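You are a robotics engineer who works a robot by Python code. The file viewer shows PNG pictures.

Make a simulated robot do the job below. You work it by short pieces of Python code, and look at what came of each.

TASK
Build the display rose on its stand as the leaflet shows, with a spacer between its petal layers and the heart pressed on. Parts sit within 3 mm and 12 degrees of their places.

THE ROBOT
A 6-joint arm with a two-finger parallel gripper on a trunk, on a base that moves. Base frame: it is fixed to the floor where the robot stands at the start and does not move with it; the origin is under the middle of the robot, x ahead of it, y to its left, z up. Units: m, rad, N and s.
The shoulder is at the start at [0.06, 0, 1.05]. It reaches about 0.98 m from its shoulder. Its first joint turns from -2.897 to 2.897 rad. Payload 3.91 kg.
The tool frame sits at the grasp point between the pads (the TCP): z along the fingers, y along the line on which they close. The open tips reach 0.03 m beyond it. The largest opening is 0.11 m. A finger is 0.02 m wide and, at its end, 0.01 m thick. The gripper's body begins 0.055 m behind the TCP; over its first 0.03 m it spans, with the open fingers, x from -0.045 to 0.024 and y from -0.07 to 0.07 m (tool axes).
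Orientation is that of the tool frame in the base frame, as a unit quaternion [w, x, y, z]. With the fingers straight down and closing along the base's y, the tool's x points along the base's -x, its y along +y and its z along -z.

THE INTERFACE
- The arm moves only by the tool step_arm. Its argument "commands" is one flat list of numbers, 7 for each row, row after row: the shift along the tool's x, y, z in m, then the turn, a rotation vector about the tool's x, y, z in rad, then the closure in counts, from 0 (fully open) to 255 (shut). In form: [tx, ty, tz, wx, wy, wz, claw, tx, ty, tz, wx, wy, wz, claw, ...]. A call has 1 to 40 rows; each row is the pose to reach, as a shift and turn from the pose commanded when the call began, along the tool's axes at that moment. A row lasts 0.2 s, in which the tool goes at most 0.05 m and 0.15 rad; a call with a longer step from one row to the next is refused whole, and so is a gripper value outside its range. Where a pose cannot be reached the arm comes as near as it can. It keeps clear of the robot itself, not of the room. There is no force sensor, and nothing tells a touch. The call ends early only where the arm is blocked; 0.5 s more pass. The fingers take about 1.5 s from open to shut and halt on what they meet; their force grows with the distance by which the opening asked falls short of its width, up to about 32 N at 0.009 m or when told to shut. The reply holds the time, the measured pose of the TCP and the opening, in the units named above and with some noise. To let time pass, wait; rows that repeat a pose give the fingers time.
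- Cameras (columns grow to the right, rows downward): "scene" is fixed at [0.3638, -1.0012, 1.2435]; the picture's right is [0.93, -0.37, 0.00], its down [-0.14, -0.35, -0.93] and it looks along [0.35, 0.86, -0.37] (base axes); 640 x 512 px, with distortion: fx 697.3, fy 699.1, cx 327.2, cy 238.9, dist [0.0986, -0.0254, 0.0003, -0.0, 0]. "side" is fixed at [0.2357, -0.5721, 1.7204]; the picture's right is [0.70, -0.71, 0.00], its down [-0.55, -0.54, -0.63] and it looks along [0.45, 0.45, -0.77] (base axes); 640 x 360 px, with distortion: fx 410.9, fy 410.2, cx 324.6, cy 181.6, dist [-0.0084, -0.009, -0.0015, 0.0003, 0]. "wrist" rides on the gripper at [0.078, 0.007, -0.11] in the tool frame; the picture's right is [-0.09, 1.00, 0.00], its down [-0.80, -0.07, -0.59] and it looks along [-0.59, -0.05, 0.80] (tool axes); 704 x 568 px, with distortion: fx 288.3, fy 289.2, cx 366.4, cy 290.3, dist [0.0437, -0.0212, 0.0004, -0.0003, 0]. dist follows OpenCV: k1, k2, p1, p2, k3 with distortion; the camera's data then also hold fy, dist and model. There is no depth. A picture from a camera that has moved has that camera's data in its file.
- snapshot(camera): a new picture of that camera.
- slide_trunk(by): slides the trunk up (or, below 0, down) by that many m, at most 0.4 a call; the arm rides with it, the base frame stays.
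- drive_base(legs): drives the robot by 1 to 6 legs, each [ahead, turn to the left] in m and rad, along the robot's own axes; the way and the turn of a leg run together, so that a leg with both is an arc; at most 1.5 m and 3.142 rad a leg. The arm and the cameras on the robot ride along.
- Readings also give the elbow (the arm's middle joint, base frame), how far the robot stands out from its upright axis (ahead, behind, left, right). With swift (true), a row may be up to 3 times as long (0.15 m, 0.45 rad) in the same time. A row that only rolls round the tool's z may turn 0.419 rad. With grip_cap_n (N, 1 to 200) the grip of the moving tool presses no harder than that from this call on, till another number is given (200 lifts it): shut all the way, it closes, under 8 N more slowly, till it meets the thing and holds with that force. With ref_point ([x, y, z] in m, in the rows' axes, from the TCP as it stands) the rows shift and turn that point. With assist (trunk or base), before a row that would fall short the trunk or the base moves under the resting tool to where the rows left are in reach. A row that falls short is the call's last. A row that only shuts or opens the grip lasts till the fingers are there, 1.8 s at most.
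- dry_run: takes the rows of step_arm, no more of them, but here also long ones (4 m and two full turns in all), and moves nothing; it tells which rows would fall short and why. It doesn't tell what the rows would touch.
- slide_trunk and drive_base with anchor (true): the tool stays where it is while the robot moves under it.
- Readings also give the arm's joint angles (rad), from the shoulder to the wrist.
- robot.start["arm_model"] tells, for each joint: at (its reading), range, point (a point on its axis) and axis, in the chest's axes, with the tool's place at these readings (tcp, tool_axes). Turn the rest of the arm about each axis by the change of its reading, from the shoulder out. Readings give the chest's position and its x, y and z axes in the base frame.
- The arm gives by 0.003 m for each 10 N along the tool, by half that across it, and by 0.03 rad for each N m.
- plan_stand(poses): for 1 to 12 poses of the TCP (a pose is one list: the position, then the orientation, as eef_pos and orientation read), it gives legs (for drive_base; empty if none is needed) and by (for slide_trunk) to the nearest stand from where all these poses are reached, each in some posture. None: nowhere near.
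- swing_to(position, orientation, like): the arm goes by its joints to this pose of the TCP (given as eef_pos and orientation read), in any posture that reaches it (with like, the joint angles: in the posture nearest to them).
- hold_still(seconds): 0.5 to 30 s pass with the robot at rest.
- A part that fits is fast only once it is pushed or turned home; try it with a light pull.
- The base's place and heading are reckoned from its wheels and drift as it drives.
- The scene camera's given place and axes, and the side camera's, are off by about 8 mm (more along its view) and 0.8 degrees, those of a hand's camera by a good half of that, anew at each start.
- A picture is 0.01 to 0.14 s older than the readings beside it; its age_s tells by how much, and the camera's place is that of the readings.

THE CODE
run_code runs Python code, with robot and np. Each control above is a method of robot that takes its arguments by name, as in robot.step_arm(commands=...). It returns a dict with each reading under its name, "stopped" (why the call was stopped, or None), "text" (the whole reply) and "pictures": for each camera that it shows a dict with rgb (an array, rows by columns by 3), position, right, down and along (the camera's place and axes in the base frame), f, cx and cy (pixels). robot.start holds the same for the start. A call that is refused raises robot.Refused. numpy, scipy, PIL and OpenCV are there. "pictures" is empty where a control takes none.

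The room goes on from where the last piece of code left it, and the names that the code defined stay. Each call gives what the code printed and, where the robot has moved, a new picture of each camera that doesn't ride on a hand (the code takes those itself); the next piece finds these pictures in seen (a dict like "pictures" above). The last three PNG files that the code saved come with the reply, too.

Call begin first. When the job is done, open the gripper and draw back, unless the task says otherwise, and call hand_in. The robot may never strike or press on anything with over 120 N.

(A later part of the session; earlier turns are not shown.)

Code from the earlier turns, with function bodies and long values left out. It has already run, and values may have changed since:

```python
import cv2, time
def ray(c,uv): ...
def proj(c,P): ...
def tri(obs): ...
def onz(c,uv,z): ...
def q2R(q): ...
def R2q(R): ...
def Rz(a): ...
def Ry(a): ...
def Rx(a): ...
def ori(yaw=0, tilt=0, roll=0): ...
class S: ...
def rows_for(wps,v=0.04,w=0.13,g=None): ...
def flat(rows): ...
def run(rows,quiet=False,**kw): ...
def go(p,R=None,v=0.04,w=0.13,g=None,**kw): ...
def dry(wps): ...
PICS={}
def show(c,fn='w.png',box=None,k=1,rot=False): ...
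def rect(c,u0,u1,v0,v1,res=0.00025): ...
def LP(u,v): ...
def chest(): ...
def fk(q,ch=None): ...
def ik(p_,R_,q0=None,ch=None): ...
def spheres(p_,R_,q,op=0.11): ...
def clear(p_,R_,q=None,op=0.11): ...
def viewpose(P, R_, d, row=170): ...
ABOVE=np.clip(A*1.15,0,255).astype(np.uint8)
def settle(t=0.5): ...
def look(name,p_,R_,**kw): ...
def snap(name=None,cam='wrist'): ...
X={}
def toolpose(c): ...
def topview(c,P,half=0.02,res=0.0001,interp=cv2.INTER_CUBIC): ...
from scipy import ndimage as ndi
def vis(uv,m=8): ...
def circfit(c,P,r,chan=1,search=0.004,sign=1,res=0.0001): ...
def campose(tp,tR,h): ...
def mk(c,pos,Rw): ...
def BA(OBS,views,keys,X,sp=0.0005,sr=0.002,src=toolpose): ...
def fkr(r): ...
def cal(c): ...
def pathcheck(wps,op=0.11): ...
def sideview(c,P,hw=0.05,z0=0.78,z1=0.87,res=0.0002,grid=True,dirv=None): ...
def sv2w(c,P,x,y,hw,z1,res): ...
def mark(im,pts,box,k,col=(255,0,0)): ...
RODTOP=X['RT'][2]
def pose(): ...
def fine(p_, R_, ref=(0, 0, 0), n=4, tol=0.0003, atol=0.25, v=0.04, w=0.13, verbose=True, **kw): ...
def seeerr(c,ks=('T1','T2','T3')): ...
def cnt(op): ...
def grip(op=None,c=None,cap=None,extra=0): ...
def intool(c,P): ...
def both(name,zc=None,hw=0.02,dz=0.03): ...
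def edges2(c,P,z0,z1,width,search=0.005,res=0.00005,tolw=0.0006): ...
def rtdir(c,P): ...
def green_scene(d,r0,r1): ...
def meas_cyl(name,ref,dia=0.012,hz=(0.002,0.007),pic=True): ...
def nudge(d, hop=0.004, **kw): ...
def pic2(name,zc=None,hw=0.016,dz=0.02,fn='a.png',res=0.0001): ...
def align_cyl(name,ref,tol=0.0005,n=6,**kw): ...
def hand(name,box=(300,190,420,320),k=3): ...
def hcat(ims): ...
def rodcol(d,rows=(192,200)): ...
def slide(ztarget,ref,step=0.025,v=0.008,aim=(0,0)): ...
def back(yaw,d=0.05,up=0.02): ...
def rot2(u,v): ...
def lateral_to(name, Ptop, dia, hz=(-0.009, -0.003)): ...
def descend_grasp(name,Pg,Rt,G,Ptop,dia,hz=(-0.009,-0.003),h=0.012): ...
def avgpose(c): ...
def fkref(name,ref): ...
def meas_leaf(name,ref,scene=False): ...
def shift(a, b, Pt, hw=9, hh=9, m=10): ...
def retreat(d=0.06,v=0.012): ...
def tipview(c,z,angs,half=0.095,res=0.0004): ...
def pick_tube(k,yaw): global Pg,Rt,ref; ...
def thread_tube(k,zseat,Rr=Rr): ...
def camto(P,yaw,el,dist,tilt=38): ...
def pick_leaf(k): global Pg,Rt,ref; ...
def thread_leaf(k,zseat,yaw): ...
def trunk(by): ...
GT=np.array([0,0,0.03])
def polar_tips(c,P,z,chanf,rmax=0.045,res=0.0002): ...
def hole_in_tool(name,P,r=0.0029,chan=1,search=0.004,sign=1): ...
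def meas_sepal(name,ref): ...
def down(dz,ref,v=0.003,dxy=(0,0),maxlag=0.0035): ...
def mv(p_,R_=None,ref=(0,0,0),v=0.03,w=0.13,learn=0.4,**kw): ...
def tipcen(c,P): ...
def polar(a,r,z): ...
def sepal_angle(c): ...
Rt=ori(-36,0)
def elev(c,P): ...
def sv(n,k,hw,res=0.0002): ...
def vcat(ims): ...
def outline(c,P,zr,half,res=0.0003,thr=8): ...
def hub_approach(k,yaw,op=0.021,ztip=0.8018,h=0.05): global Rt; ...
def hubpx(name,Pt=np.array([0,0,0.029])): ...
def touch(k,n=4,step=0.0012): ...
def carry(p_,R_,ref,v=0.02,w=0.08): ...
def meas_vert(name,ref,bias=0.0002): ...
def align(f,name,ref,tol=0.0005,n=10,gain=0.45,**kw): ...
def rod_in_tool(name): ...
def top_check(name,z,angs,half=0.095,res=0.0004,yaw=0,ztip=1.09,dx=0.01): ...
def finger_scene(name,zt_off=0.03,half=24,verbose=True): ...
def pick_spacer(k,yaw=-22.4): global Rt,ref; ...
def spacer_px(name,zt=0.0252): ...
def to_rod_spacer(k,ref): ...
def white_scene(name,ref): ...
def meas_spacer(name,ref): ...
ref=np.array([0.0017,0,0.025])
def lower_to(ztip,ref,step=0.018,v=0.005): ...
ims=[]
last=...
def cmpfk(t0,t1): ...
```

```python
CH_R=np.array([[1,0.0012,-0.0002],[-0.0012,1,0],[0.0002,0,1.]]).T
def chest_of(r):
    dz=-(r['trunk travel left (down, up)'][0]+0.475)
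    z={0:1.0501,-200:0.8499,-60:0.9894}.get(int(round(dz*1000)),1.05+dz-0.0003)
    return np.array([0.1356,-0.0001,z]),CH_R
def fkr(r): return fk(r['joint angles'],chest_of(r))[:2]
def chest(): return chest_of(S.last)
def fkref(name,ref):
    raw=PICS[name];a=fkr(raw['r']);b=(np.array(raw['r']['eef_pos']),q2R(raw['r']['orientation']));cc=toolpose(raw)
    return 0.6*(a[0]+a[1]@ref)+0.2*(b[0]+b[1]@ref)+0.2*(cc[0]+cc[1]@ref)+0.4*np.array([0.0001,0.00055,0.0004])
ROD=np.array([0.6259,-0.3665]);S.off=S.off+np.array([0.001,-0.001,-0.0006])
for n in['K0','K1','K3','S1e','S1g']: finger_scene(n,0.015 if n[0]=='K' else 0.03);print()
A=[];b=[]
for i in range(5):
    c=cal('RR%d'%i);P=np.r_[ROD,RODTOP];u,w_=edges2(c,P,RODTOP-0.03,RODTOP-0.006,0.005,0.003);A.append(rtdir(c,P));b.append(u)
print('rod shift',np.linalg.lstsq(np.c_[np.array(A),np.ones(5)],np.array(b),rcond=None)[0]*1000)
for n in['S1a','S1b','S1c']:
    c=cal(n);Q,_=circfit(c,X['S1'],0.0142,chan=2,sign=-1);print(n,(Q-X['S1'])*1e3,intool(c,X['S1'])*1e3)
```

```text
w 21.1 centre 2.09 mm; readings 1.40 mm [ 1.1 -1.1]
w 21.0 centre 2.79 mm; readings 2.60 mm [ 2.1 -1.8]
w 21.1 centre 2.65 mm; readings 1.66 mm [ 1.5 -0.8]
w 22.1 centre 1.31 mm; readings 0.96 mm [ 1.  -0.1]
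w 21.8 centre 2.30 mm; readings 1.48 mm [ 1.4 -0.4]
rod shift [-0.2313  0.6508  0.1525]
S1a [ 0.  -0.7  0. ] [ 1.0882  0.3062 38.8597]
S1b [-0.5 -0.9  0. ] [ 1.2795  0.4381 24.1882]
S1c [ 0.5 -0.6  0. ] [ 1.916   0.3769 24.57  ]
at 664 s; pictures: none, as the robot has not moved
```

```python
ROD=np.array([0.6257,-0.3661])
X['P2']=np.array([0.8505,-0.0925,0.8060]);X['P3']=np.array([0.8746,0.0626,0.8060])
for k in['P4','P5','P6']: X[k][2]=0.8060
def hub_approach(k,yaw,op=0.019):
    global Rt
    Rt=ori(yaw,0);P=X[k]
    mv(np.r_[P[:2],0.90],Rt,GT,v=0.03);grip(op,extra=1)
    mv(np.r_[P[:2],0.835],Rt,GT,v=0.015);mv(np.r_[P[:2],0.8125],Rt,GT,v=0.006);settle()
    for i in range(6):
        t,c=hole_in_tool(k+'a',P,r=0.007,chan=0,sign=-1)
        if abs(t[1])<0.0005 and abs(t[0])<0.0012: break
        assert abs(t[:2]).max()<0.004
        nudge(c['tR'][:,:2]@t[:2]*0.5)
hub_approach('P2',17.4)
down(pose()[0][2]-0.03-0.8075,GT,v=0.002);settle();print(hubpx('x')[0]*1e3,(pose()[0]-S.p)*1e3)
touch('P2',4,0.0012)
show(hcat([hand('P2t%d'%i,(320,215,400,295),3) for i in range(4)]),'a.png')
```

```text
t665 at [ 0.8502 -0.0921  0.8989] e [-0.3  0.4 -1.1] rot [0.  0.  0.1] open 0.1097 q [ 0.14  0.78  0.    1.21  0.    1.16 -0.44]
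grip 211 opening 0.0192
t671 at [ 0.8519 -0.0928  0.8356] e [ 1.4 -0.3  0.6] rot [-0.1  0.2  0.2] open 0.0192 q [ 0.14  0.85  0.    1.25 -0.    1.04 -0.44]
t673 at [ 0.8506 -0.0926  0.813 ] e [ 0.1 -0.1  0.5] rot [-0.1  0.3  0.2] open 0.0192 q [ 0.14  0.88  0.    1.27 -0.    1.   -0.44]
seen off [-0.2  0.8  0. ] in tool [ 0.1  1.  37. ] score 62
seen off [-0.4  0.5  0. ] in tool [-0.4  0.3 37. ] score 62
t676 ref-rod [ 224.4  273.6 -225.3] z 0.8080 fk-cmd [-1.2  0.5 -1.2] [-0.1  0.2  0.2] open 0.0192
[ 1.0017  0.3147 29.004 ] [-1.2271  0.4704 -1.2193]
cmd tip 0.8080 fk tip 0.8067 eef 0.8062 hub in tool [-0.06  0.03 29.  ] fk xy [-0.9  0.1]
cmd tip 0.8068 fk tip 0.8067 eef 0.8060 hub in tool [-0.16  0.   29.  ] fk xy [-0.9  0.1]
cmd tip 0.8056 fk tip 0.8057 eef 0.8058 hub in tool [-0.17  0.05 29.  ] fk xy [-0.3  0. ]
cmd tip 0.8044 fk tip 0.8067 eef 0.8057 hub in tool [-0.22  0.04 29.  ] fk xy [ 0.3 -0.1]
at 681 s; pictures: scene, side, a.png
```

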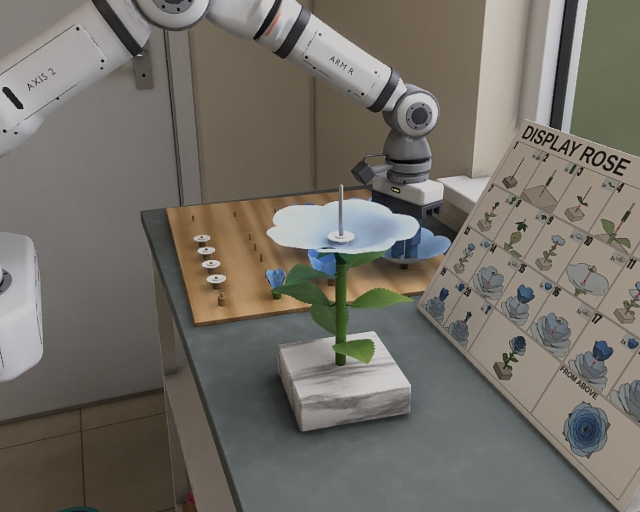

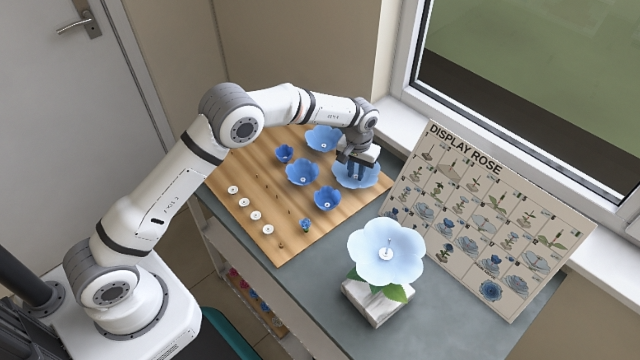

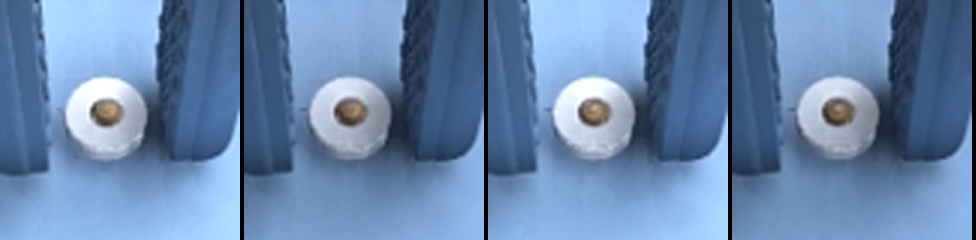

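```python
go(S.p+[0,0,0.0025],v=0.002,quiet=True)
grip(0.0155,extra=1);settle();print(hubpx('x')[0]*1000)
touch('P2',3,0.001)
grip(0.012,extra=2,cap=8);settle();t,c=hubpx('P2c');print(t*1000,S.last['opening'],c['tp'][2]-0.03)
go(S.p+[0,0,0.007],v=0.0015);settle();t,c=hubpx('P2d');print(t*1000,S.last['opening'],c['tp'][2]-0.03)
show(hcat([hand(n,(320,215,400,295),4) for n in['P2t2','P2c','P2d']]),'a.png')
```

```text
grip 219 opening 0.0155
[-0.3736  0.3541 28.9986]
cmd tip 0.8059 fk tip 0.8051 eef 0.8055 hub in tool [-0.44  0.39 29.  ] fk xy [-0.8  0.2]
cmd tip 0.8049 fk tip 0.8057 eef 0.8054 hub in tool [-0.42  0.34 29.  ] fk xy [-0.1 -0.5]
cmd tip 0.8039 fk tip 0.8057 eef 0.8053 hub in tool [-0.47  0.32 29.  ] fk xy [ 0.1 -0.5]
grip 227 opening 0.0135
[-0.03    0.0954 28.9999] 0.0135 0.8066968376163175
t687.8 pos [ 0.8505 -0.0928  0.8396] err mm [-1.   0.2 -1.3] deg [-0.15  0.21  0.21] open 0.0127 q [ 0.14  0.88  0.    1.27 -0.    1.   -0.44]
[ 2.6071 -0.1243 29.0127] 0.0127 0.8090160612735147
at 688 s; pictures: scene, side, a.png
```

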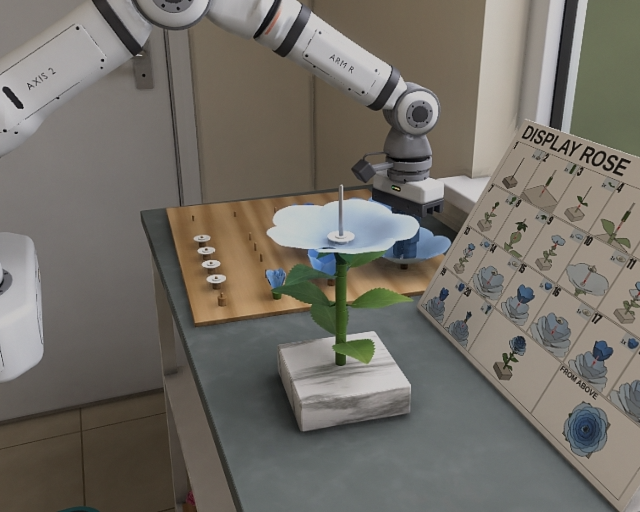

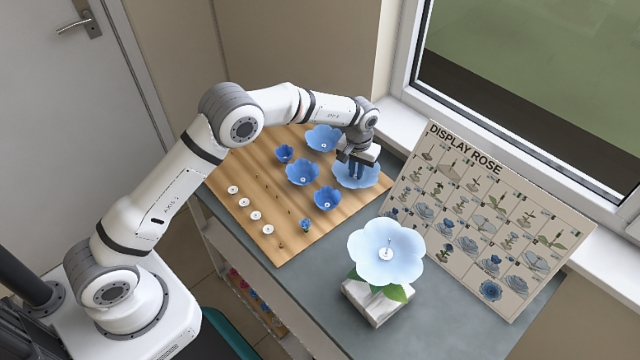

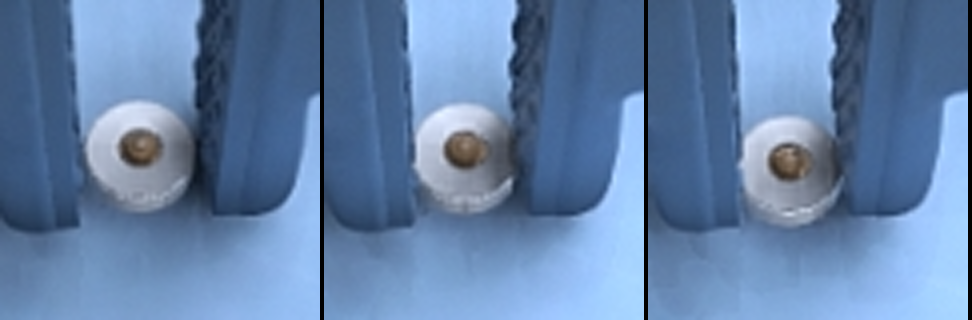

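```python
grip(0.02,extra=1);mv(np.r_[X['P2'][:2],0.95],Rt,GT,v=0.02)
PROF={'P1':[(0,0),(20,2),(40,8),(60,15),(85,20)],'P2':[(0,0),(20,4.5),(30,10),(40,15.5),(50,21),(60,27),(73,34)],'P3':[(0,0),(15,3),(25,9),(35,19),(45,30),(59,43)],
 'P4':[(0,0),(15,2.5),(22,7),(30,16),(40,30),(51,45)],'P5':[(0,0),(13,2),(20,7),(27,17),(33,29),(39,44)],'P6':[(0,0),(10,2),(16,8),(21,17),(25,28),(29,40)]}
def bowl(k,base):
    pr=np.array(PROF[k],float)/1000;t=np.linspace(0,len(pr)-1,25);r=np.interp(t,np.arange(len(pr)),pr[:,0]);z=np.interp(t,np.arange(len(pr)),pr[:,1]);a=np.radians(np.arange(0,360,5))
    return np.array(base)+np.stack([np.outer(r,np.cos(a)),np.outer(r,np.sin(a)),np.outer(z,np.ones(len(a)))],-1).reshape(-1,3)
def boxes(op):
    B=[('body',(0,0,-0.09),(0.026,0.06,0.035)),('box',(-0.036,0,-0.10),(0.012,0.02,0.026)),('wrist',(0,0,-0.19),(0.045,0.045,0.07)),('cam',(0.088,0.007,-0.122),(0.024,0.022,0.026)),('brk',(0.06,0.007,-0.145),(0.03,0.012,0.015))]
    for s_ in(-1,1): B+=[('tip',(0,s_*(op/2+0.005),0.019),(0.01,0.005,0.011)),('fing',(0,s_*(op/2+0.008),-0.024),(0.011,0.008,0.032))]
    return B
def hand_clear(p_,R_,clouds,op):
    out=[]
    for n,pc in clouds.items():
        q=(pc-p_)@R_;best=min((np.linalg.norm(np.maximum(abs(q-c_)-h_,0),axis=1).min(),b) for b,c_,h_ in boxes(op));out.append('%s %.0f(%s)'%(n,best[0]*1e3,best[1]))
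    zs=min((p_+R_@(np.array(c_)+np.array(h_)*[a,b_,d]))[2] for _,c_,h_ in boxes(op) for a in(-1,1) for b_ in(-1,1) for d in(-1,1))
    return ' '.join(out)+' lowest %.3f'%zs
def pinch_pose(base,alpha,r,z,slope,swing=0,side=1):
    # fingertip centre at radius r, height z over base, on the wall whose lobe points to alpha
    R_=ori(alpha+180,90-slope,90*side)@Ry(swing)
    tip=np.array(base)+np.array([r*np.cos(np.radians(alpha)),r*np.sin(np.radians(alpha)),z])
    return tip-R_@GT,R_
BASE={k:np.r_[X[k][:2],0.7995] for k in PROF}
U,V=np.meshgrid(np.linspace(0,0.43,60),np.linspace(0,0.31,45));LEAF=np.array([LP(u,v) for u,v in zip(U.ravel(),V.ravel())])
HEART=X['HE']+np.array([[0.016*np.cos(a),0.016*np.sin(a),z] for a in np.arange(0,6.3,0.5) for z in(0.01,0.02,0.032)])
cl={k:bowl(k,BASE[k]) for k in['P3','P4','P5']};cl['leaflet']=LEAF;cl['heart']=HEART;cl['rose']=np.vstack([bowl('P1',np.r_[ROD,0.9658]),bowl('P1',np.r_[ROD,0.93]),bowl('P1',np.r_[ROD,0.89]),bowl('P1',np.r_[ROD,0.85])])
ch=(np.array([0.1356,0,0.85]),CH_R)
for sw in(0,15,20,25,30,-20):
    p_,R_=pinch_pose(BASE['P2'],192,0.056,0.0255,30,sw);q,e=ik(p_,R_,[0.4,0.4,0,2,1.2,0.8,0],ch)
    print(sw,'heading %.0f'%np.degrees(np.arctan2(R_[1,2],R_[0,2])),hand_clear(p_,R_,cl,0.018),q.round(2),round(e,4))
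```

```text
grip 209 opening 0.0196
t691 at [ 0.8496 -0.0938  0.9517] e [-0.9 -1.3  1.7] rot [-0.1  0.2  0. ] open 0.0196 q [ 0.14  0.74  0.    1.13 -0.    1.27 -0.44]
0 heading 12 P3 112(tip) P4 42(cam) P5 0(body) leaflet 108(tip) heart 9(body) rose 91(wrist) lowest 0.809 [ 0.35  0.35  0.    2.14  2.12  0.57 -0.93] 0.0
15 heading 29 P3 113(tip) P4 69(fing) P5 0(body) leaflet 106(fing) heart 25(body) rose 17(wrist) lowest 0.807 [ 0.45  0.43  0.    2.01  1.67  0.81 -0.6 ] 0.0
20 heading 35 P3 114(tip) P4 69(tip) P5 0(body) leaflet 104(fing) heart 35(body) rose 0(wrist) lowest 0.807 [ 0.48  0.47  0.    1.96  1.58  0.9  -0.54] 0.0
25 heading 40 P3 115(tip) P4 69(tip) P5 0(body) leaflet 98(box) heart 44(wrist) rose 0(wrist) lowest 0.806 [ 0.5   0.5   0.    1.91  1.5   0.99 -0.49] 0.0
30 heading 46 P3 115(tip) P4 70(tip) P5 0(body) leaflet 89(box) heart 54(wrist) rose 0(wrist) lowest 0.803 [ 0.52  0.55  0.    1.85  1.43  1.08 -0.45] 0.0
-20 heading -11 P3 111(tip) P4 8(cam) P5 0(body) leaflet 109(tip) heart 9(body) rose 153(box) lowest 0.807 [ 0.22  0.31  0.    2.21  2.86  0.45 -1.53] 0.0195
at 691 s; pictures: scene, side
```

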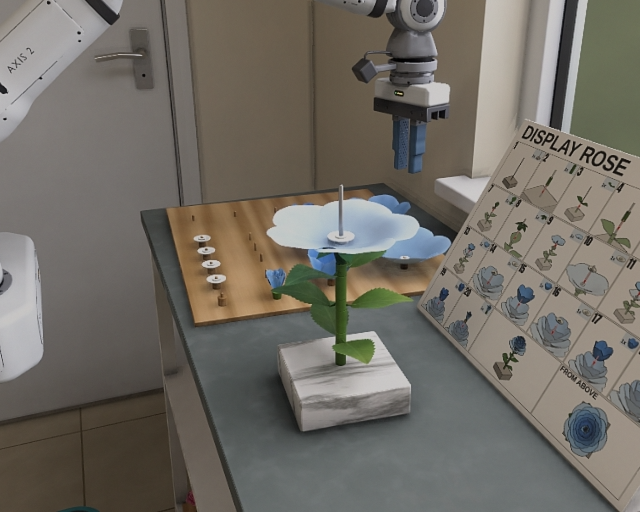

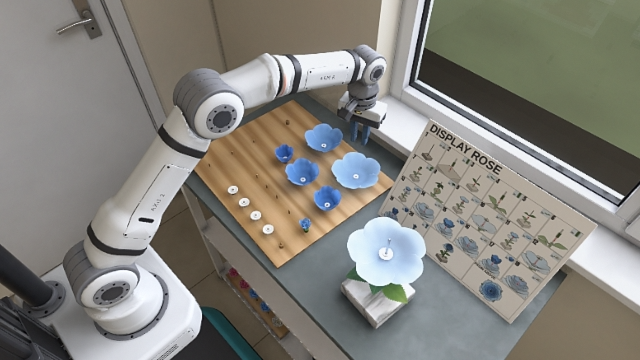

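```python
cl2={k:cl[k] for k in['P4','P5','heart','rose']}
for al in(192,200,208):
  for sl in(34,38,42,46):
    for sw in(0,10):
        p_,R_=pinch_pose(BASE['P2'],al,0.058,0.0265,sl,sw)
        print(al,sl,sw,hand_clear(p_,R_,cl2,0.018))
for sl in(30,36,42):
    for sw in(-10,0,10):
        for side in(1,-1):
            p_,R_=pinch_pose(BASE['P2'],120,0.058,0.0265,sl,sw,side);print(120,sl,sw,side,hand_clear(p_,R_,{k:cl[k] for k in['P3','P4','P5']}|{'P6':bowl('P6',BASE['P6'])},0.018))
```

```text
192 34 0 P4 48(cam) P5 0(body) heart 18(body) rose 91(wrist) lowest 0.810
192 34 10 P4 66(fing) P5 0(body) heart 23(body) rose 41(wrist) lowest 0.809
192 38 0 P4 53(cam) P5 0(body) heart 27(body) rose 91(wrist) lowest 0.811
192 38 10 P4 66(fing) P5 0(body) heart 30(body) rose 41(wrist) lowest 0.810
192 42 0 P4 58(cam) P5 0(body) heart 35(body) rose 91(wrist) lowest 0.812
192 42 10 P4 66(fing) P5 0(body) heart 38(body) rose 42(wrist) lowest 0.811
192 46 0 P4 60(body) P5 0(fing) heart 43(body) rose 91(wrist) lowest 0.813
192 46 10 P4 66(fing) P5 0(fing) heart 45(body) rose 42(wrist) lowest 0.812
200 34 0 P4 62(cam) P5 0(body) heart 25(body) rose 50(wrist) lowest 0.810
200 34 10 P4 76(tip) P5 0(body) heart 42(body) rose 1(wrist) lowest 0.809
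200 38 0 P4 64(cam) P5 0(body) heart 32(body) rose 50(wrist) lowest 0.811
200 38 10 P4 76(tip) P5 0(body) heart 46(body) rose 4(wrist) lowest 0.810
200 42 0 P4 67(cam) P5 0(body) heart 39(body) rose 50(wrist) lowest 0.812
200 42 10 P4 76(tip) P5 0(fing) heart 51(body) rose 2(wrist) lowest 0.811
200 46 0 P4 70(cam) P5 0(fing) heart 46(body) rose 53(wrist) lowest 0.813
200 46 10 P4 76(tip) P5 0(fing) heart 56(body) rose 7(wrist) lowest 0.812
208 34 0 P4 79(cam) P5 0(body) heart 46(body) rose 6(wrist) lowest 0.810
208 34 10 P4 83(tip) P5 10(body) heart 61(cam) rose 0(wrist) lowest 0.809
208 38 0 P4 80(cam) P5 0(fing) heart 50(body) rose 10(wrist) lowest 0.811
208 38 10 P4 83(tip) P5 10(fing) heart 68(body) rose 0(wrist) lowest 0.810
208 42 0 P4 81(cam) P5 1(fing) heart 54(body) rose 9(wrist) lowest 0.812
208 42 10 P4 83(tip) P5 10(fing) heart 70(body) rose 0(wrist) lowest 0.811
208 46 0 P4 82(fing) P5 2(fing) heart 59(body) rose 18(wrist) lowest 0.813
208 46 10 P4 83(tip) P5 10(fing) heart 73(body) rose 0(wrist) lowest 0.812
120 30 -10 1 P3 2(body) P4 0(body) P5 72(tip) P6 0(body) lowest 0.809
120 30 -10 -1 P3 31(box) P4 0(body) P5 66(cam) P6 0(body) lowest 0.809
120 30 0 1 P3 17(body) P4 0(body) P5 71(tip) P6 0(body) lowest 0.810
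120 30 0 -1 P3 17(body) P4 0(body) P5 71(tip) P6 0(body) lowest 0.810
120 30 10 1 P3 33(body) P4 0(body) P5 68(fing) P6 0(body) lowest 0.809
120 30 10 -1 P3 2(body) P4 0(body) P5 72(tip) P6 0(body) lowest 0.809
120 36 -10 1 P3 3(body) P4 0(body) P5 72(tip) P6 8(body) lowest 0.810
120 36 -10 -1 P3 34(body) P4 0(body) P5 66(cam) P6 9(body) lowest 0.810
120 36 0 1 P3 18(body) P4 0(body) P5 71(tip) P6 8(body) lowest 0.811
120 36 0 -1 P3 18(body) P4 0(body) P5 71(tip) P6 8(body) lowest 0.811
120 36 10 1 P3 34(body) P4 0(body) P5 68(fing) P6 9(body) lowest 0.810
120 36 10 -1 P3 3(body) P4 0(body) P5 72(tip) P6 8(body) lowest 0.810
120 42 -10 1 P3 5(body) P4 0(body) P5 72(tip) P6 20(body) lowest 0.811
120 42 -10 -1 P3 35(body) P4 0(body) P5 67(cam) P6 20(body) lowest 0.811
120 42 0 1 P3 20(body) P4 0(body) P5 71(fing) P6 20(body) lowest 0.812
120 42 0 -1 P3 20(body) P4 0(body) P5 71(fing) P6 20(body) lowest 0.812
120 42 10 1 P3 35(body) P4 0(body) P5 67(fing) P6 20(body) lowest 0.811
120 42 10 -1 P3 5(body) P4 0(body) P5 72(tip) P6 20(body) lowest 0.811
at 691 s; pictures: none, as the robot has not moved
```

```python
def widths(k,zl,zn,axis):
    c=cal(k+'top');out=[]
    for a,z in[(axis,zl),(axis+180,zn)]:
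        a=np.radians(a);d=np.array([np.cos(a),np.sin(a)]);n=np.array([-d[1],d[0]]);ext=[]
        for l in np.arange(-0.01,0.0101,0.0025):
            r=np.arange(0.015,0.066,0.0001);P=np.c_[X[k][:2]+np.outer(r,d)+l*n,np.full(len(r),z)];uv=proj(c,P)
            v=ndi.map_coordinates(c['rgb'][...,2].astype(float)-c['rgb'][...,0],[uv[:,1],uv[:,0]],order=1);ext.append(r[np.argmax(v<10)])
        out.append(np.round(np.array(ext)*1e3,1))
    print(k,axis,*out)
for ax in(120,48,264,192): widths('P5',0.842,0.838,ax)
Rt=ori(30,0);ax=np.radians(120);dax=np.array([np.cos(ax),np.sin(ax),0])
grip(0.086,cap=6)
Pc=np.r_[X['P5'][:2],0]+dax*0.0015
mv(Pc+[0,0,0.95],Rt,GT,v=0.03);mv(Pc+[0,0,0.855],Rt,GT,v=0.015);settle();t,c=hole_in_tool('P5a',X['P5'],r=0.007,chan=0,sign=-1)
show(hand('P5a',(230,120,500,340),3),'a.png')
```

```text
P5 120 [35.9 36.1 36.3 36.6 36.8 36.7 36.  35.1 34.3] [36.5 36.9 37.  36.3 35.2 36.6 37.6 38.4 38. ]
P5 48 [36.1 36.7 37.2 37.5 37.5 37.  36.2 35.4 34.6] [35.5 35.8 35.5 35.3 35.7 36.  36.2 36.4 36.3]
P5 264 [35.9 36.4 36.8 37.4 38.  38.3 37.9 37.2 35.9] [35.1 35.2 34.9 34.3 34.7 35.5 36.2 36.5 36.3]
P5 192 [35.5 36.1 36.9 37.7 38.3 38.3 37.8 36.7 35.6] [36.1 36.1 35.5 34.7 34.3 36.  37.1 37.6 37.4]
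grip 56 opening 0.0853
t694 at [ 0.7183 -0.1048  0.9494] e [ 0.2 -0.6 -0.6] rot [-0.1 -0.2 -0.1] open 0.0853 q [ 0.2   0.41  0.    1.7   0.    1.03 -0.72]
t696 at [ 0.7167 -0.1056  0.8548] e [-1.4 -1.4 -0.2] rot [-0.  -0.1  0.3] open 0.0853 q [ 0.2   0.53  0.    1.79  0.    0.82 -0.73]
seen off [ 0.  -0.5  0. ] in tool [-1.6 -1.5 78.8] score 78
at 697 s; pictures: scene, side, a.png
```

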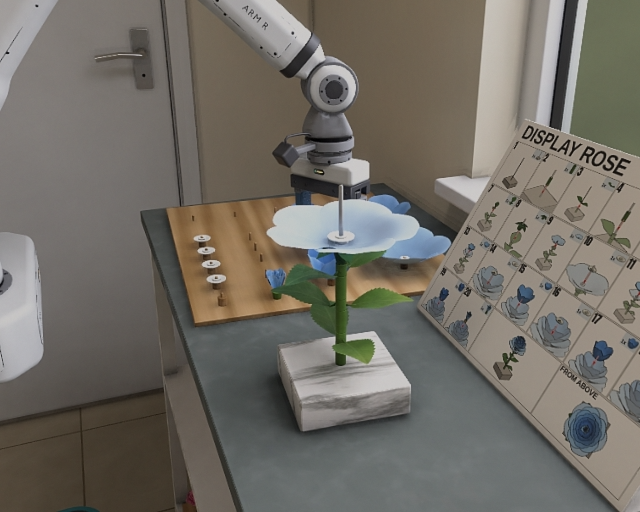

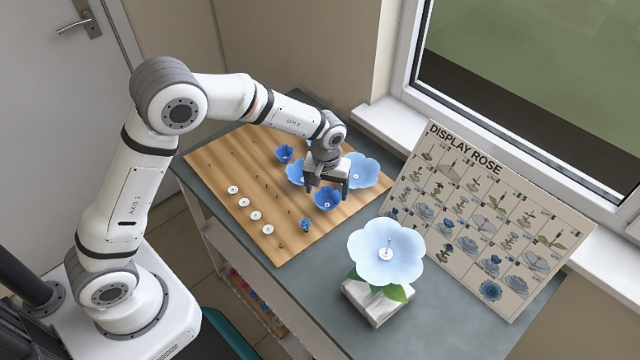

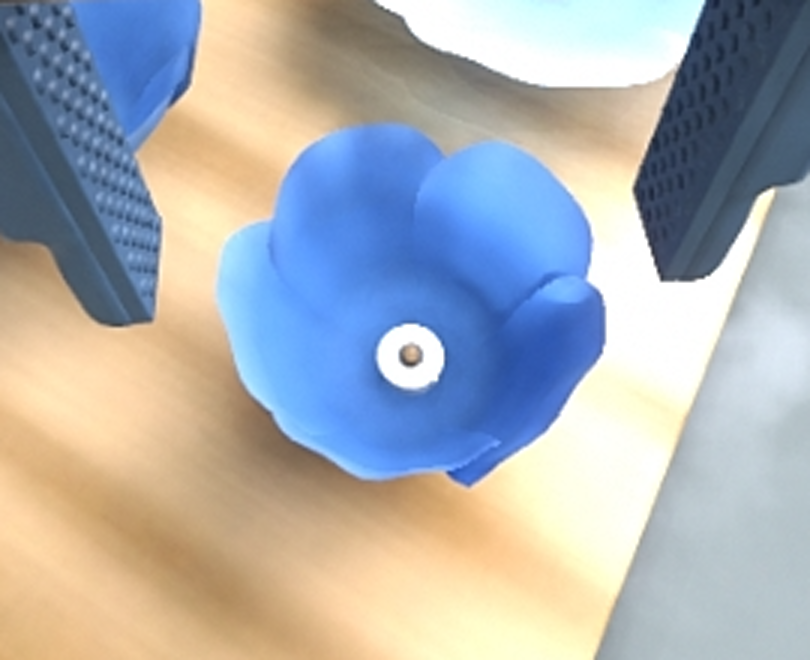

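```python
Pc=np.r_[X['P5'][:2],0]+dax*0.0003
mv(Pc+[0,0,0.845],Rt,GT,v=0.006);mv(Pc+[0,0,0.826],Rt,GT,v=0.005);settle();t,c=hole_in_tool('P5b',X['P5'],r=0.007,chan=0,sign=-1)
for op in(0.081,0.077,0.073):
    run([(S.p,S.R,cnt(op))]*3,quiet=True,grip_cap_n=6);print(op,S.last['opening'])
settle();t,c=hole_in_tool('P5c',X['P5'],r=0.007,chan=0,sign=-1)
show(hcat([hand(n,(260,160,470,340),3) for n in['P5b','P5c']]),'a.png')
```

```text
t697 at [ 0.7184 -0.1059  0.8453] e [-0.3 -0.7  0.3] rot [-0.  -0.1  0.3] open 0.0853 q [ 0.2   0.55  0.    1.79  0.    0.8  -0.73]
t698 at [ 0.7197 -0.104   0.8267] e [1.  1.2 0.7] rot [-0.  -0.1  0.3] open 0.0853 q [ 0.2   0.58  0.    1.8   0.    0.76 -0.72]
seen off [0.7 0.  0. ] in tool [ 1.3 -0.9 50.7] score 89
0.081 0.0815
0.077 0.0781
0.073 0.0781
seen off [ 0.8 -0.5  0. ] in tool [ 1.2 -1.  50.2] score 90
at 704 s; pictures: scene, side, a.png
```

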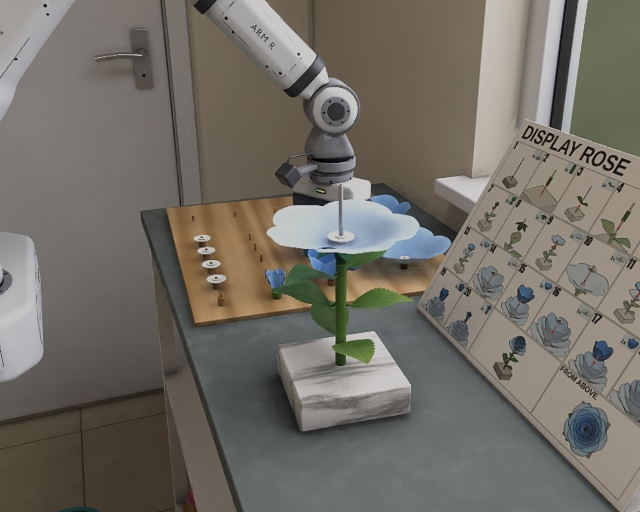

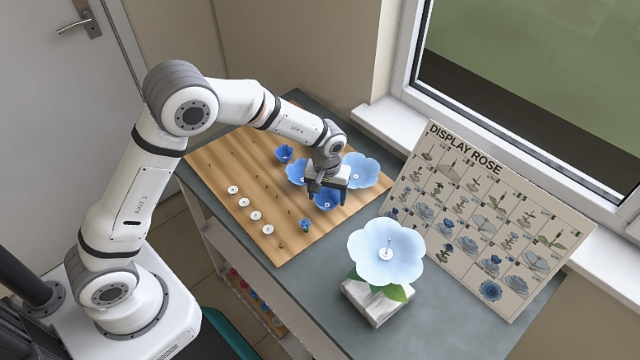

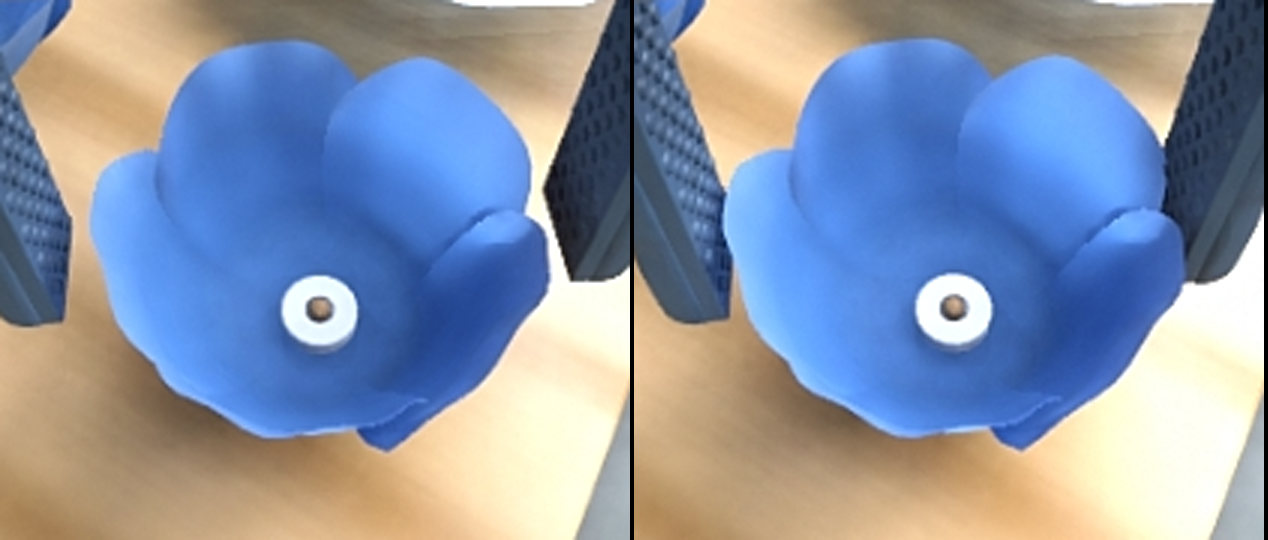

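```python
def hub_ih(name,zt,r=0.007):
    c=cal(snap(name));Q,sco=circfit(c,c['tp']+c['tR']@np.array([0,0,zt]),r,chan=0,sign=-1,res=0.00005,search=0.006);t=intool(c,Q);print('hub in hand',(t*1e3).round(2),'score %.0f'%sco,'open',S.last['opening']);return t,c
carry(Pc+[0,0,0.838],Rt,GT,v=0.003);settle();t,c=hub_ih('P5d',0.0504)
carry(Pc+[0,0,0.92],Rt,GT,v=0.015)
ref=t+[0,0,0.0065]
c0=cal('P3top');print('post',circfit(cal('P1top'),np.r_[X['P1'][:2],0.806],0.007,chan=0,sign=-1)[0])
PP=np.array([0.8752,0.2303])
carry(np.r_[PP,0.885],Rt,ref,v=0.025);carry(np.r_[PP,0.835],Rt,ref,v=0.012);settle();t,c=hub_ih('P5e',0.0504)
show(mark(c['rgb'],proj(c,[np.r_[PP,0.8075],np.r_[PP,0.7995]]),(260,130,470,340),3)[::-1,::-1],'a.png')
```

```text
t705 at [ 0.7193 -0.1053  0.8375] e [ 0.6 -0.1 -0.5] rot [-0.1 -0.   0.2] open 0.0731 q [ 0.2   0.56  0.    1.79 -0.    0.78 -0.72]
Traceback (most recent call last):
  File "code100", line 4, in <module>
    carry(Pc+[0,0,0.838],Rt,GT,v=0.003);settle();t,c=hub_ih('P5d',0.0504)
    ~~~~~^^^^^^^^^^^^^^^^^^^^^^^^^^^^^^
  File "code78", line 4, in carry
    if abs(S.last['opening']-op0)>0.0008: raise RuntimeError('grip changed')
                                          ^^^^^^^^^^^^^^^^^^^^^^^^^^^^^^^^^^
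RuntimeError: grip changed
at 705 s; pictures: scene, side
```

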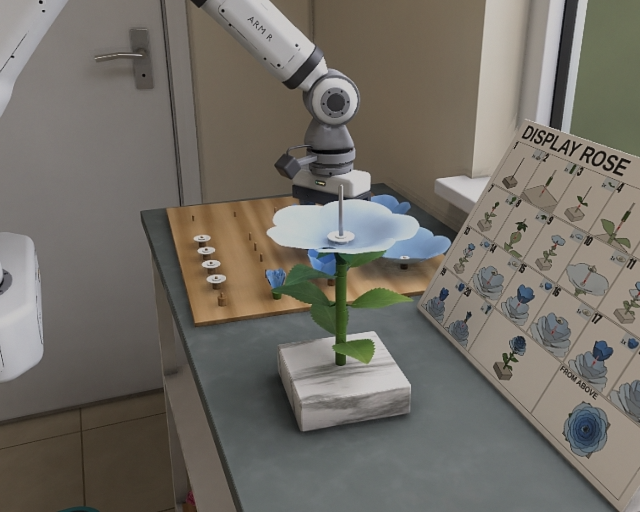

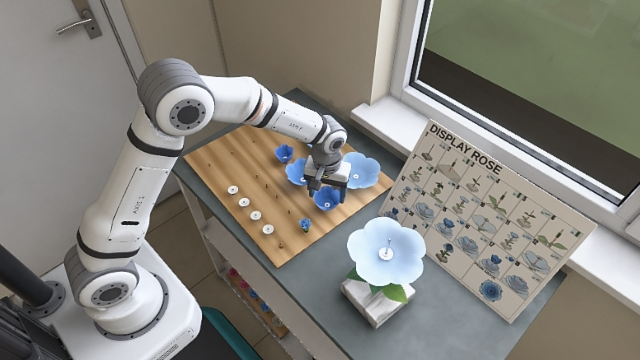

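```python
settle();t,c=hole_in_tool('P5d',X['P5'],r=0.007,chan=0,sign=-1,search=0.008);print(S.last['opening'])
show(hcat([hand(n,(260,130,470,340),3) for n in['P5c','P5d']]),'a.png')
```

```text
seen off [ 0.1 -1.1  0. ] in tool [ 0.9 -0.9 61.5] score 96
0.0731
at 705 s; pictures: scene, side, a.png
```

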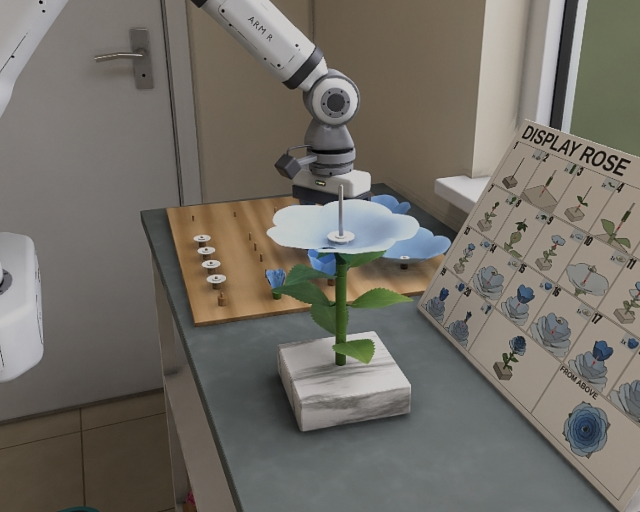

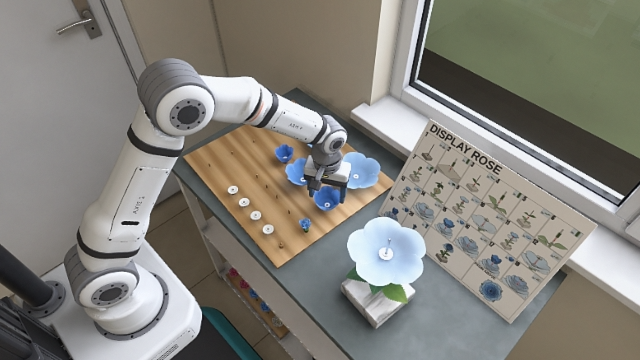

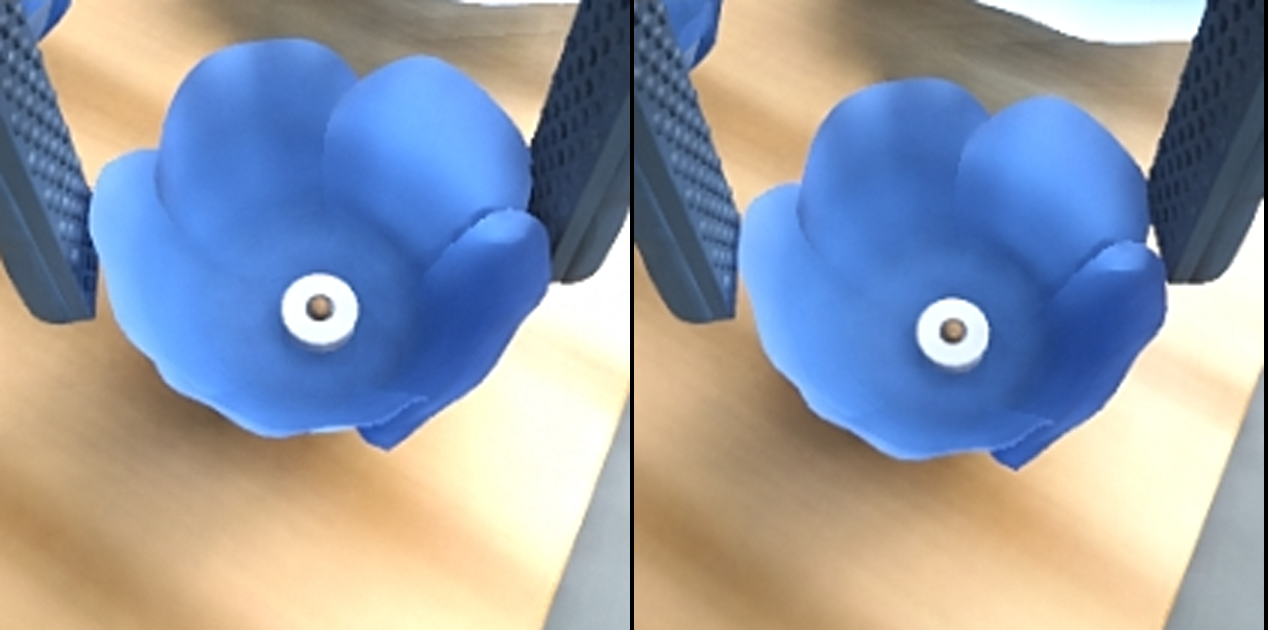

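```python
grip(0.086,cap=10,extra=1)
Pc=np.r_[X['P5'][:2],0]-dax*0.0005
mv(Pc+[0,0,0.824],Rt,GT,v=0.004);settle();t,c=hole_in_tool('P5b',X['P5'],r=0.007,chan=0,sign=-1)
for op in(0.080,0.076,0.072,0.068):
    run([(S.p,S.R,cnt(op))]*2,quiet=True);a=S.last['opening'];settle();print(op,a,S.last['opening'],end=' ');t,c=hole_in_tool('P5c%d'%(op*1000),X['P5'],r=0.007,chan=0,sign=-1)
    if S.last['opening']>op+0.003: break
show(hcat([hand(n,(260,160,470,340),3) for n in['P5b','P5c%d'%(op*1000)]]),'a.png')
```

```text
grip 56 opening 0.0862
t707 at [ 0.7201 -0.1055  0.8235] e [ 1.   0.4 -0.5] rot [-0.1 -0.   0.4] open 0.0862 q [ 0.2   0.59  0.    1.8  -0.    0.76 -0.73]
seen off [ 0.1 -0.4  0. ] in tool [ 1.1  0.2 47.5] score 99
0.08 0.08 0.08 seen off [ 0.5 -0.5  0. ] in tool [ 1.4  0.4 47. ] score 100
0.076 0.0806 0.0772 seen off [-0.3 -0.5  0. ] in tool [ 1.2  0.  47.5] score 96
0.072 0.0741 0.0741 seen off [ 0.6 -1.4  0. ] in tool [ 0.5 -0.1 48.1] score 92
0.068 0.0699 0.0698 seen off [ 1.1 -0.7  0. ] in tool [ 0.3 -0.4 48.1] score 91
at 714 s; pictures: scene, side, a.png
```

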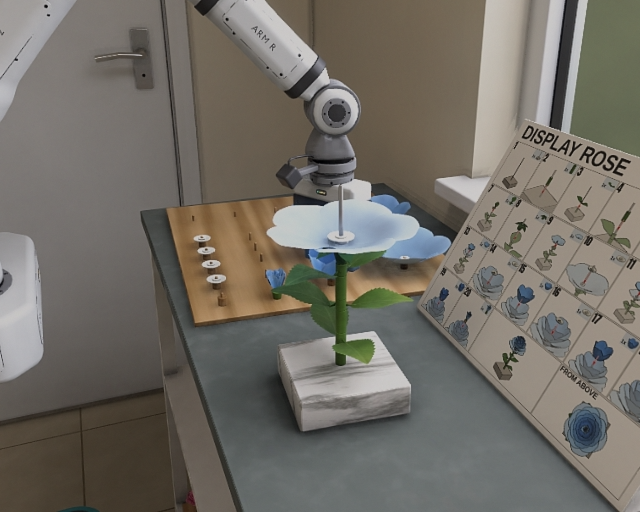

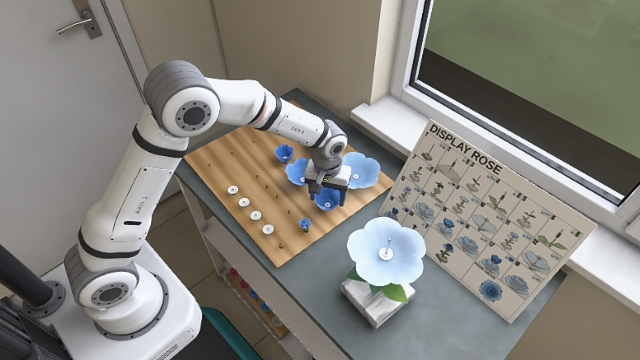

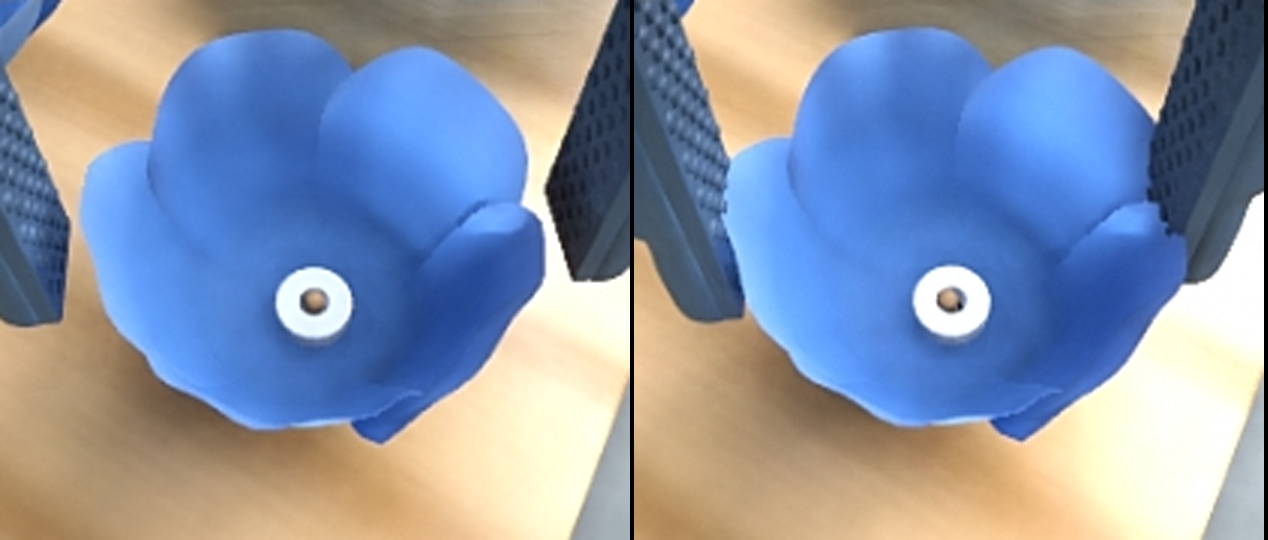

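```python
for op in(0.063,0.057):
    run([(S.p,S.R,cnt(op))]*3,quiet=True);a=S.last['opening'];settle(1.0);print(op,a,S.last['opening'],end=' ');t,c=hole_in_tool('P5c%d'%(op*1000),X['P5'],r=0.007,chan=0,sign=-1)
    if S.last['opening']>op+0.003: break
show(hcat([hand(n,(260,160,470,340),3) for n in['P5c68','P5c%d'%(op*1000)]]),'a.png')
```

```text
0.063 0.0698 0.0698 seen off [ 1. -1.  0.] in tool [ 0.6 -0.5 48.1] score 93
at 716 s; pictures: scene, side, a.png
```

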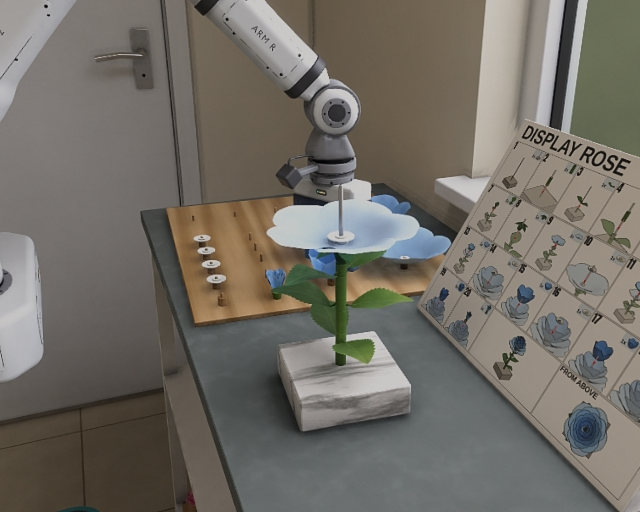

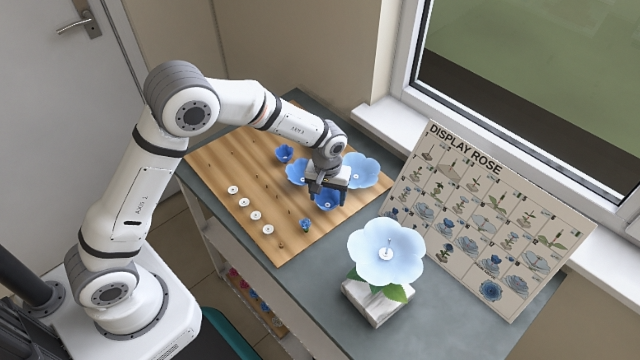

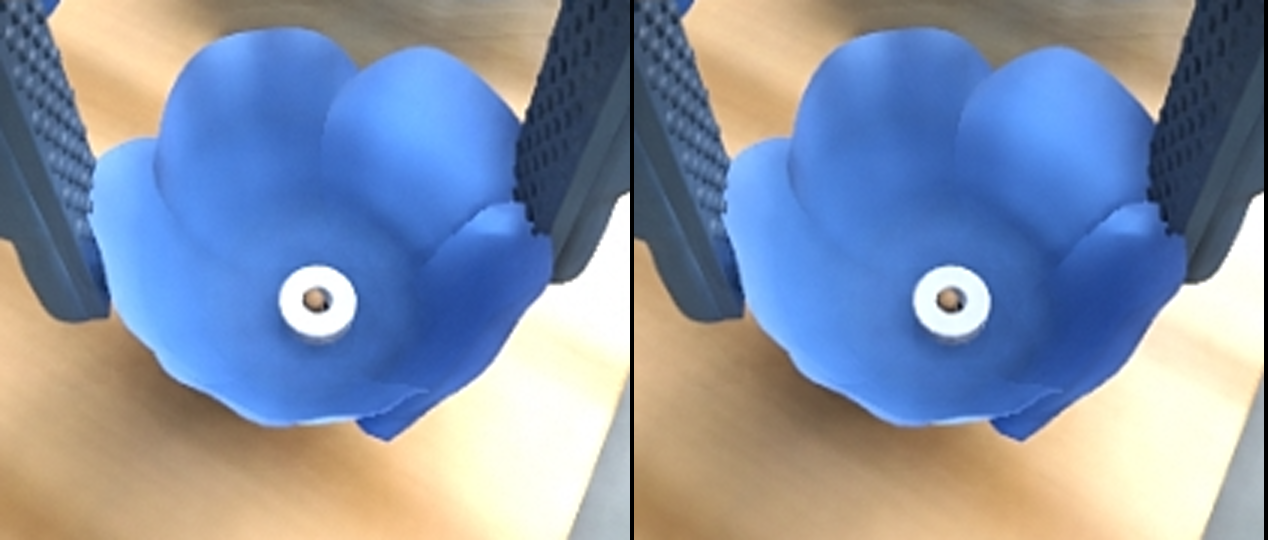

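```python
def hub_ih(name,zt,r=0.007):
    c=cal(snap(name));Q,sco=circfit(c,c['tp']+c['tR']@np.array([0,0,zt]),r,chan=0,sign=-1,res=0.00005,search=0.006);t=intool(c,Q);print('hub in hand',(t*1e3).round(2),'score %.0f'%sco,'open',S.last['opening']);return t,c
hub_ih('x',0.048)
go(S.p+[0,0,0.004],v=0.002);settle(1.0);t,c=hub_ih('P5d',0.048)
show(hcat([hand(n,(260,160,470,340),3) for n in['P5c63','P5d']]),'a.png')
```

```text
hub in hand [ 0.64 -0.5  48.  ] score 92 open 0.0698
t716.9 pos [ 0.7197 -0.107   0.8576] err mm [-0.9 -1.4 -1.9] deg [-0.03  0.11  0.38] open 0.0698 q [ 0.2   0.58  0.    1.79 -0.    0.77 -0.73]
hub in hand [ 0.34 -0.38 48.  ] score 91 open 0.0698
at 718 s; pictures: scene, side, a.png
```

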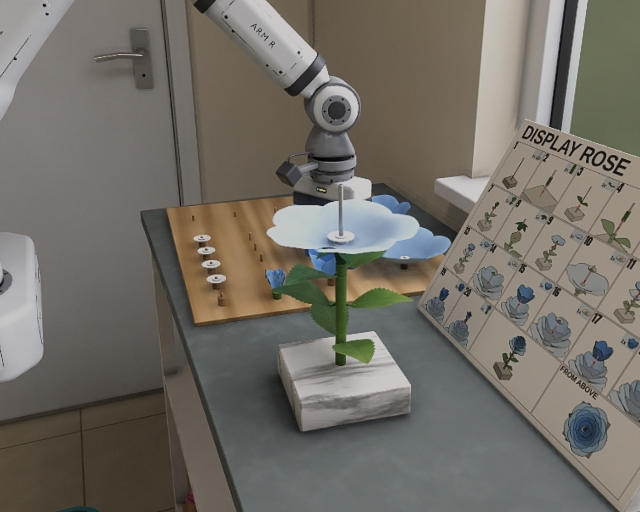

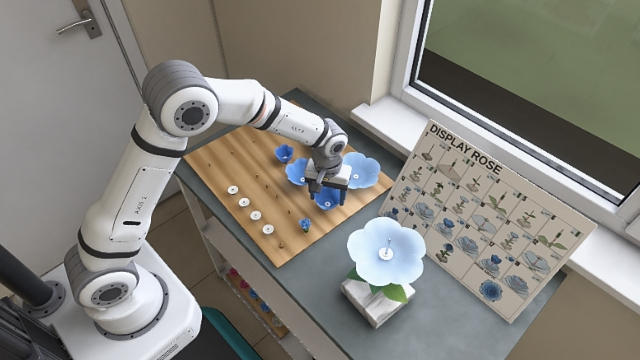

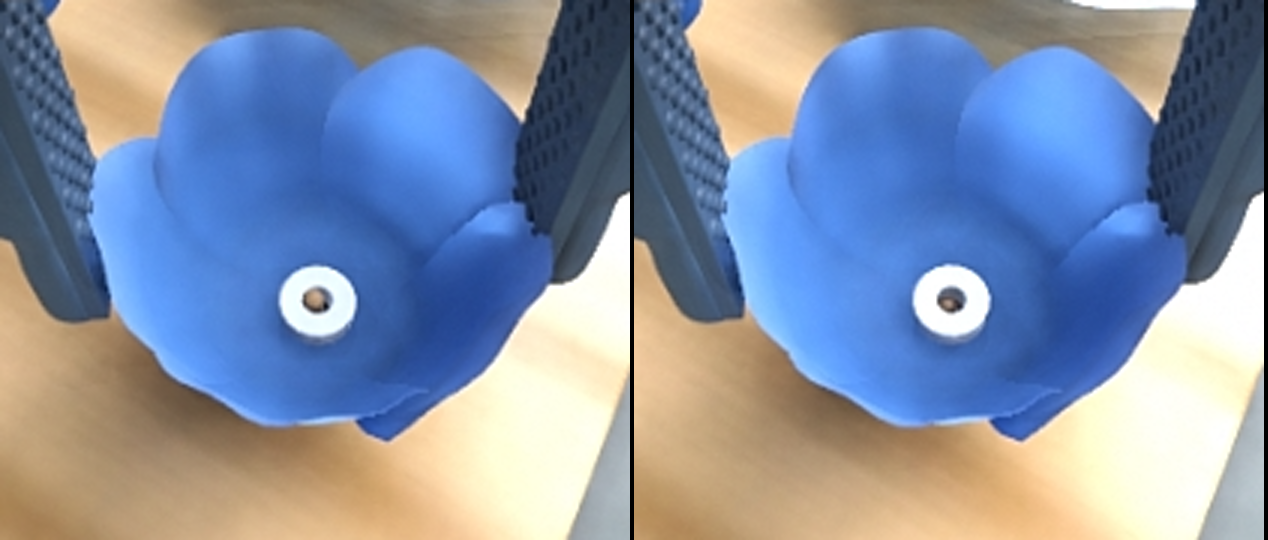

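```python
carry(Pc+[0,0,0.845],Rt,GT,v=0.005);carry(Pc+[0,0,0.93],Rt,GT,v=0.02)
ref=np.array([0.0004,-0.0004,0.048+0.0065]);PP=np.array([0.8749,0.2305])
carry(np.r_[PP,0.915],Rt,ref,v=0.025);settle();t,c=hub_ih('P5e',0.048)
show(hcat([mark(c['rgb'],proj(c,[np.r_[PP,0.8075],np.r_[PP,0.7995]]),(280,110,450,320),3)[::-1,::-1],topview(c,np.r_[PP,0.7995],0.015,0.0001)]),'a.png')
```

```text
t719 at [ 0.7188 -0.1063  0.8448] e [-0.3 -0.4 -0.2] rot [-0.1  0.1  0.2] open 0.0698 q [ 0.2   0.55  0.    1.79 -0.    0.8  -0.73]
t720 at [ 0.7187 -0.1069  0.9309] e [-0.5 -1.   0.9] rot [-0.1 -0.   0.3] open 0.0698 q [ 0.2   0.44  0.    1.71 -0.    0.99 -0.73]
t724 at [0.8755 0.2313 0.9155] e [0.6 0.8 0.5] rot [-0.2  0.2  0.3] open 0.0698 q [-0.33  0.95  0.    0.76 -0.    1.43 -0.2 ]
hub in hand [ 0.53 -0.5  48.  ] score 69 open 0.0698
at 724 s; pictures: scene, side, a.png
```

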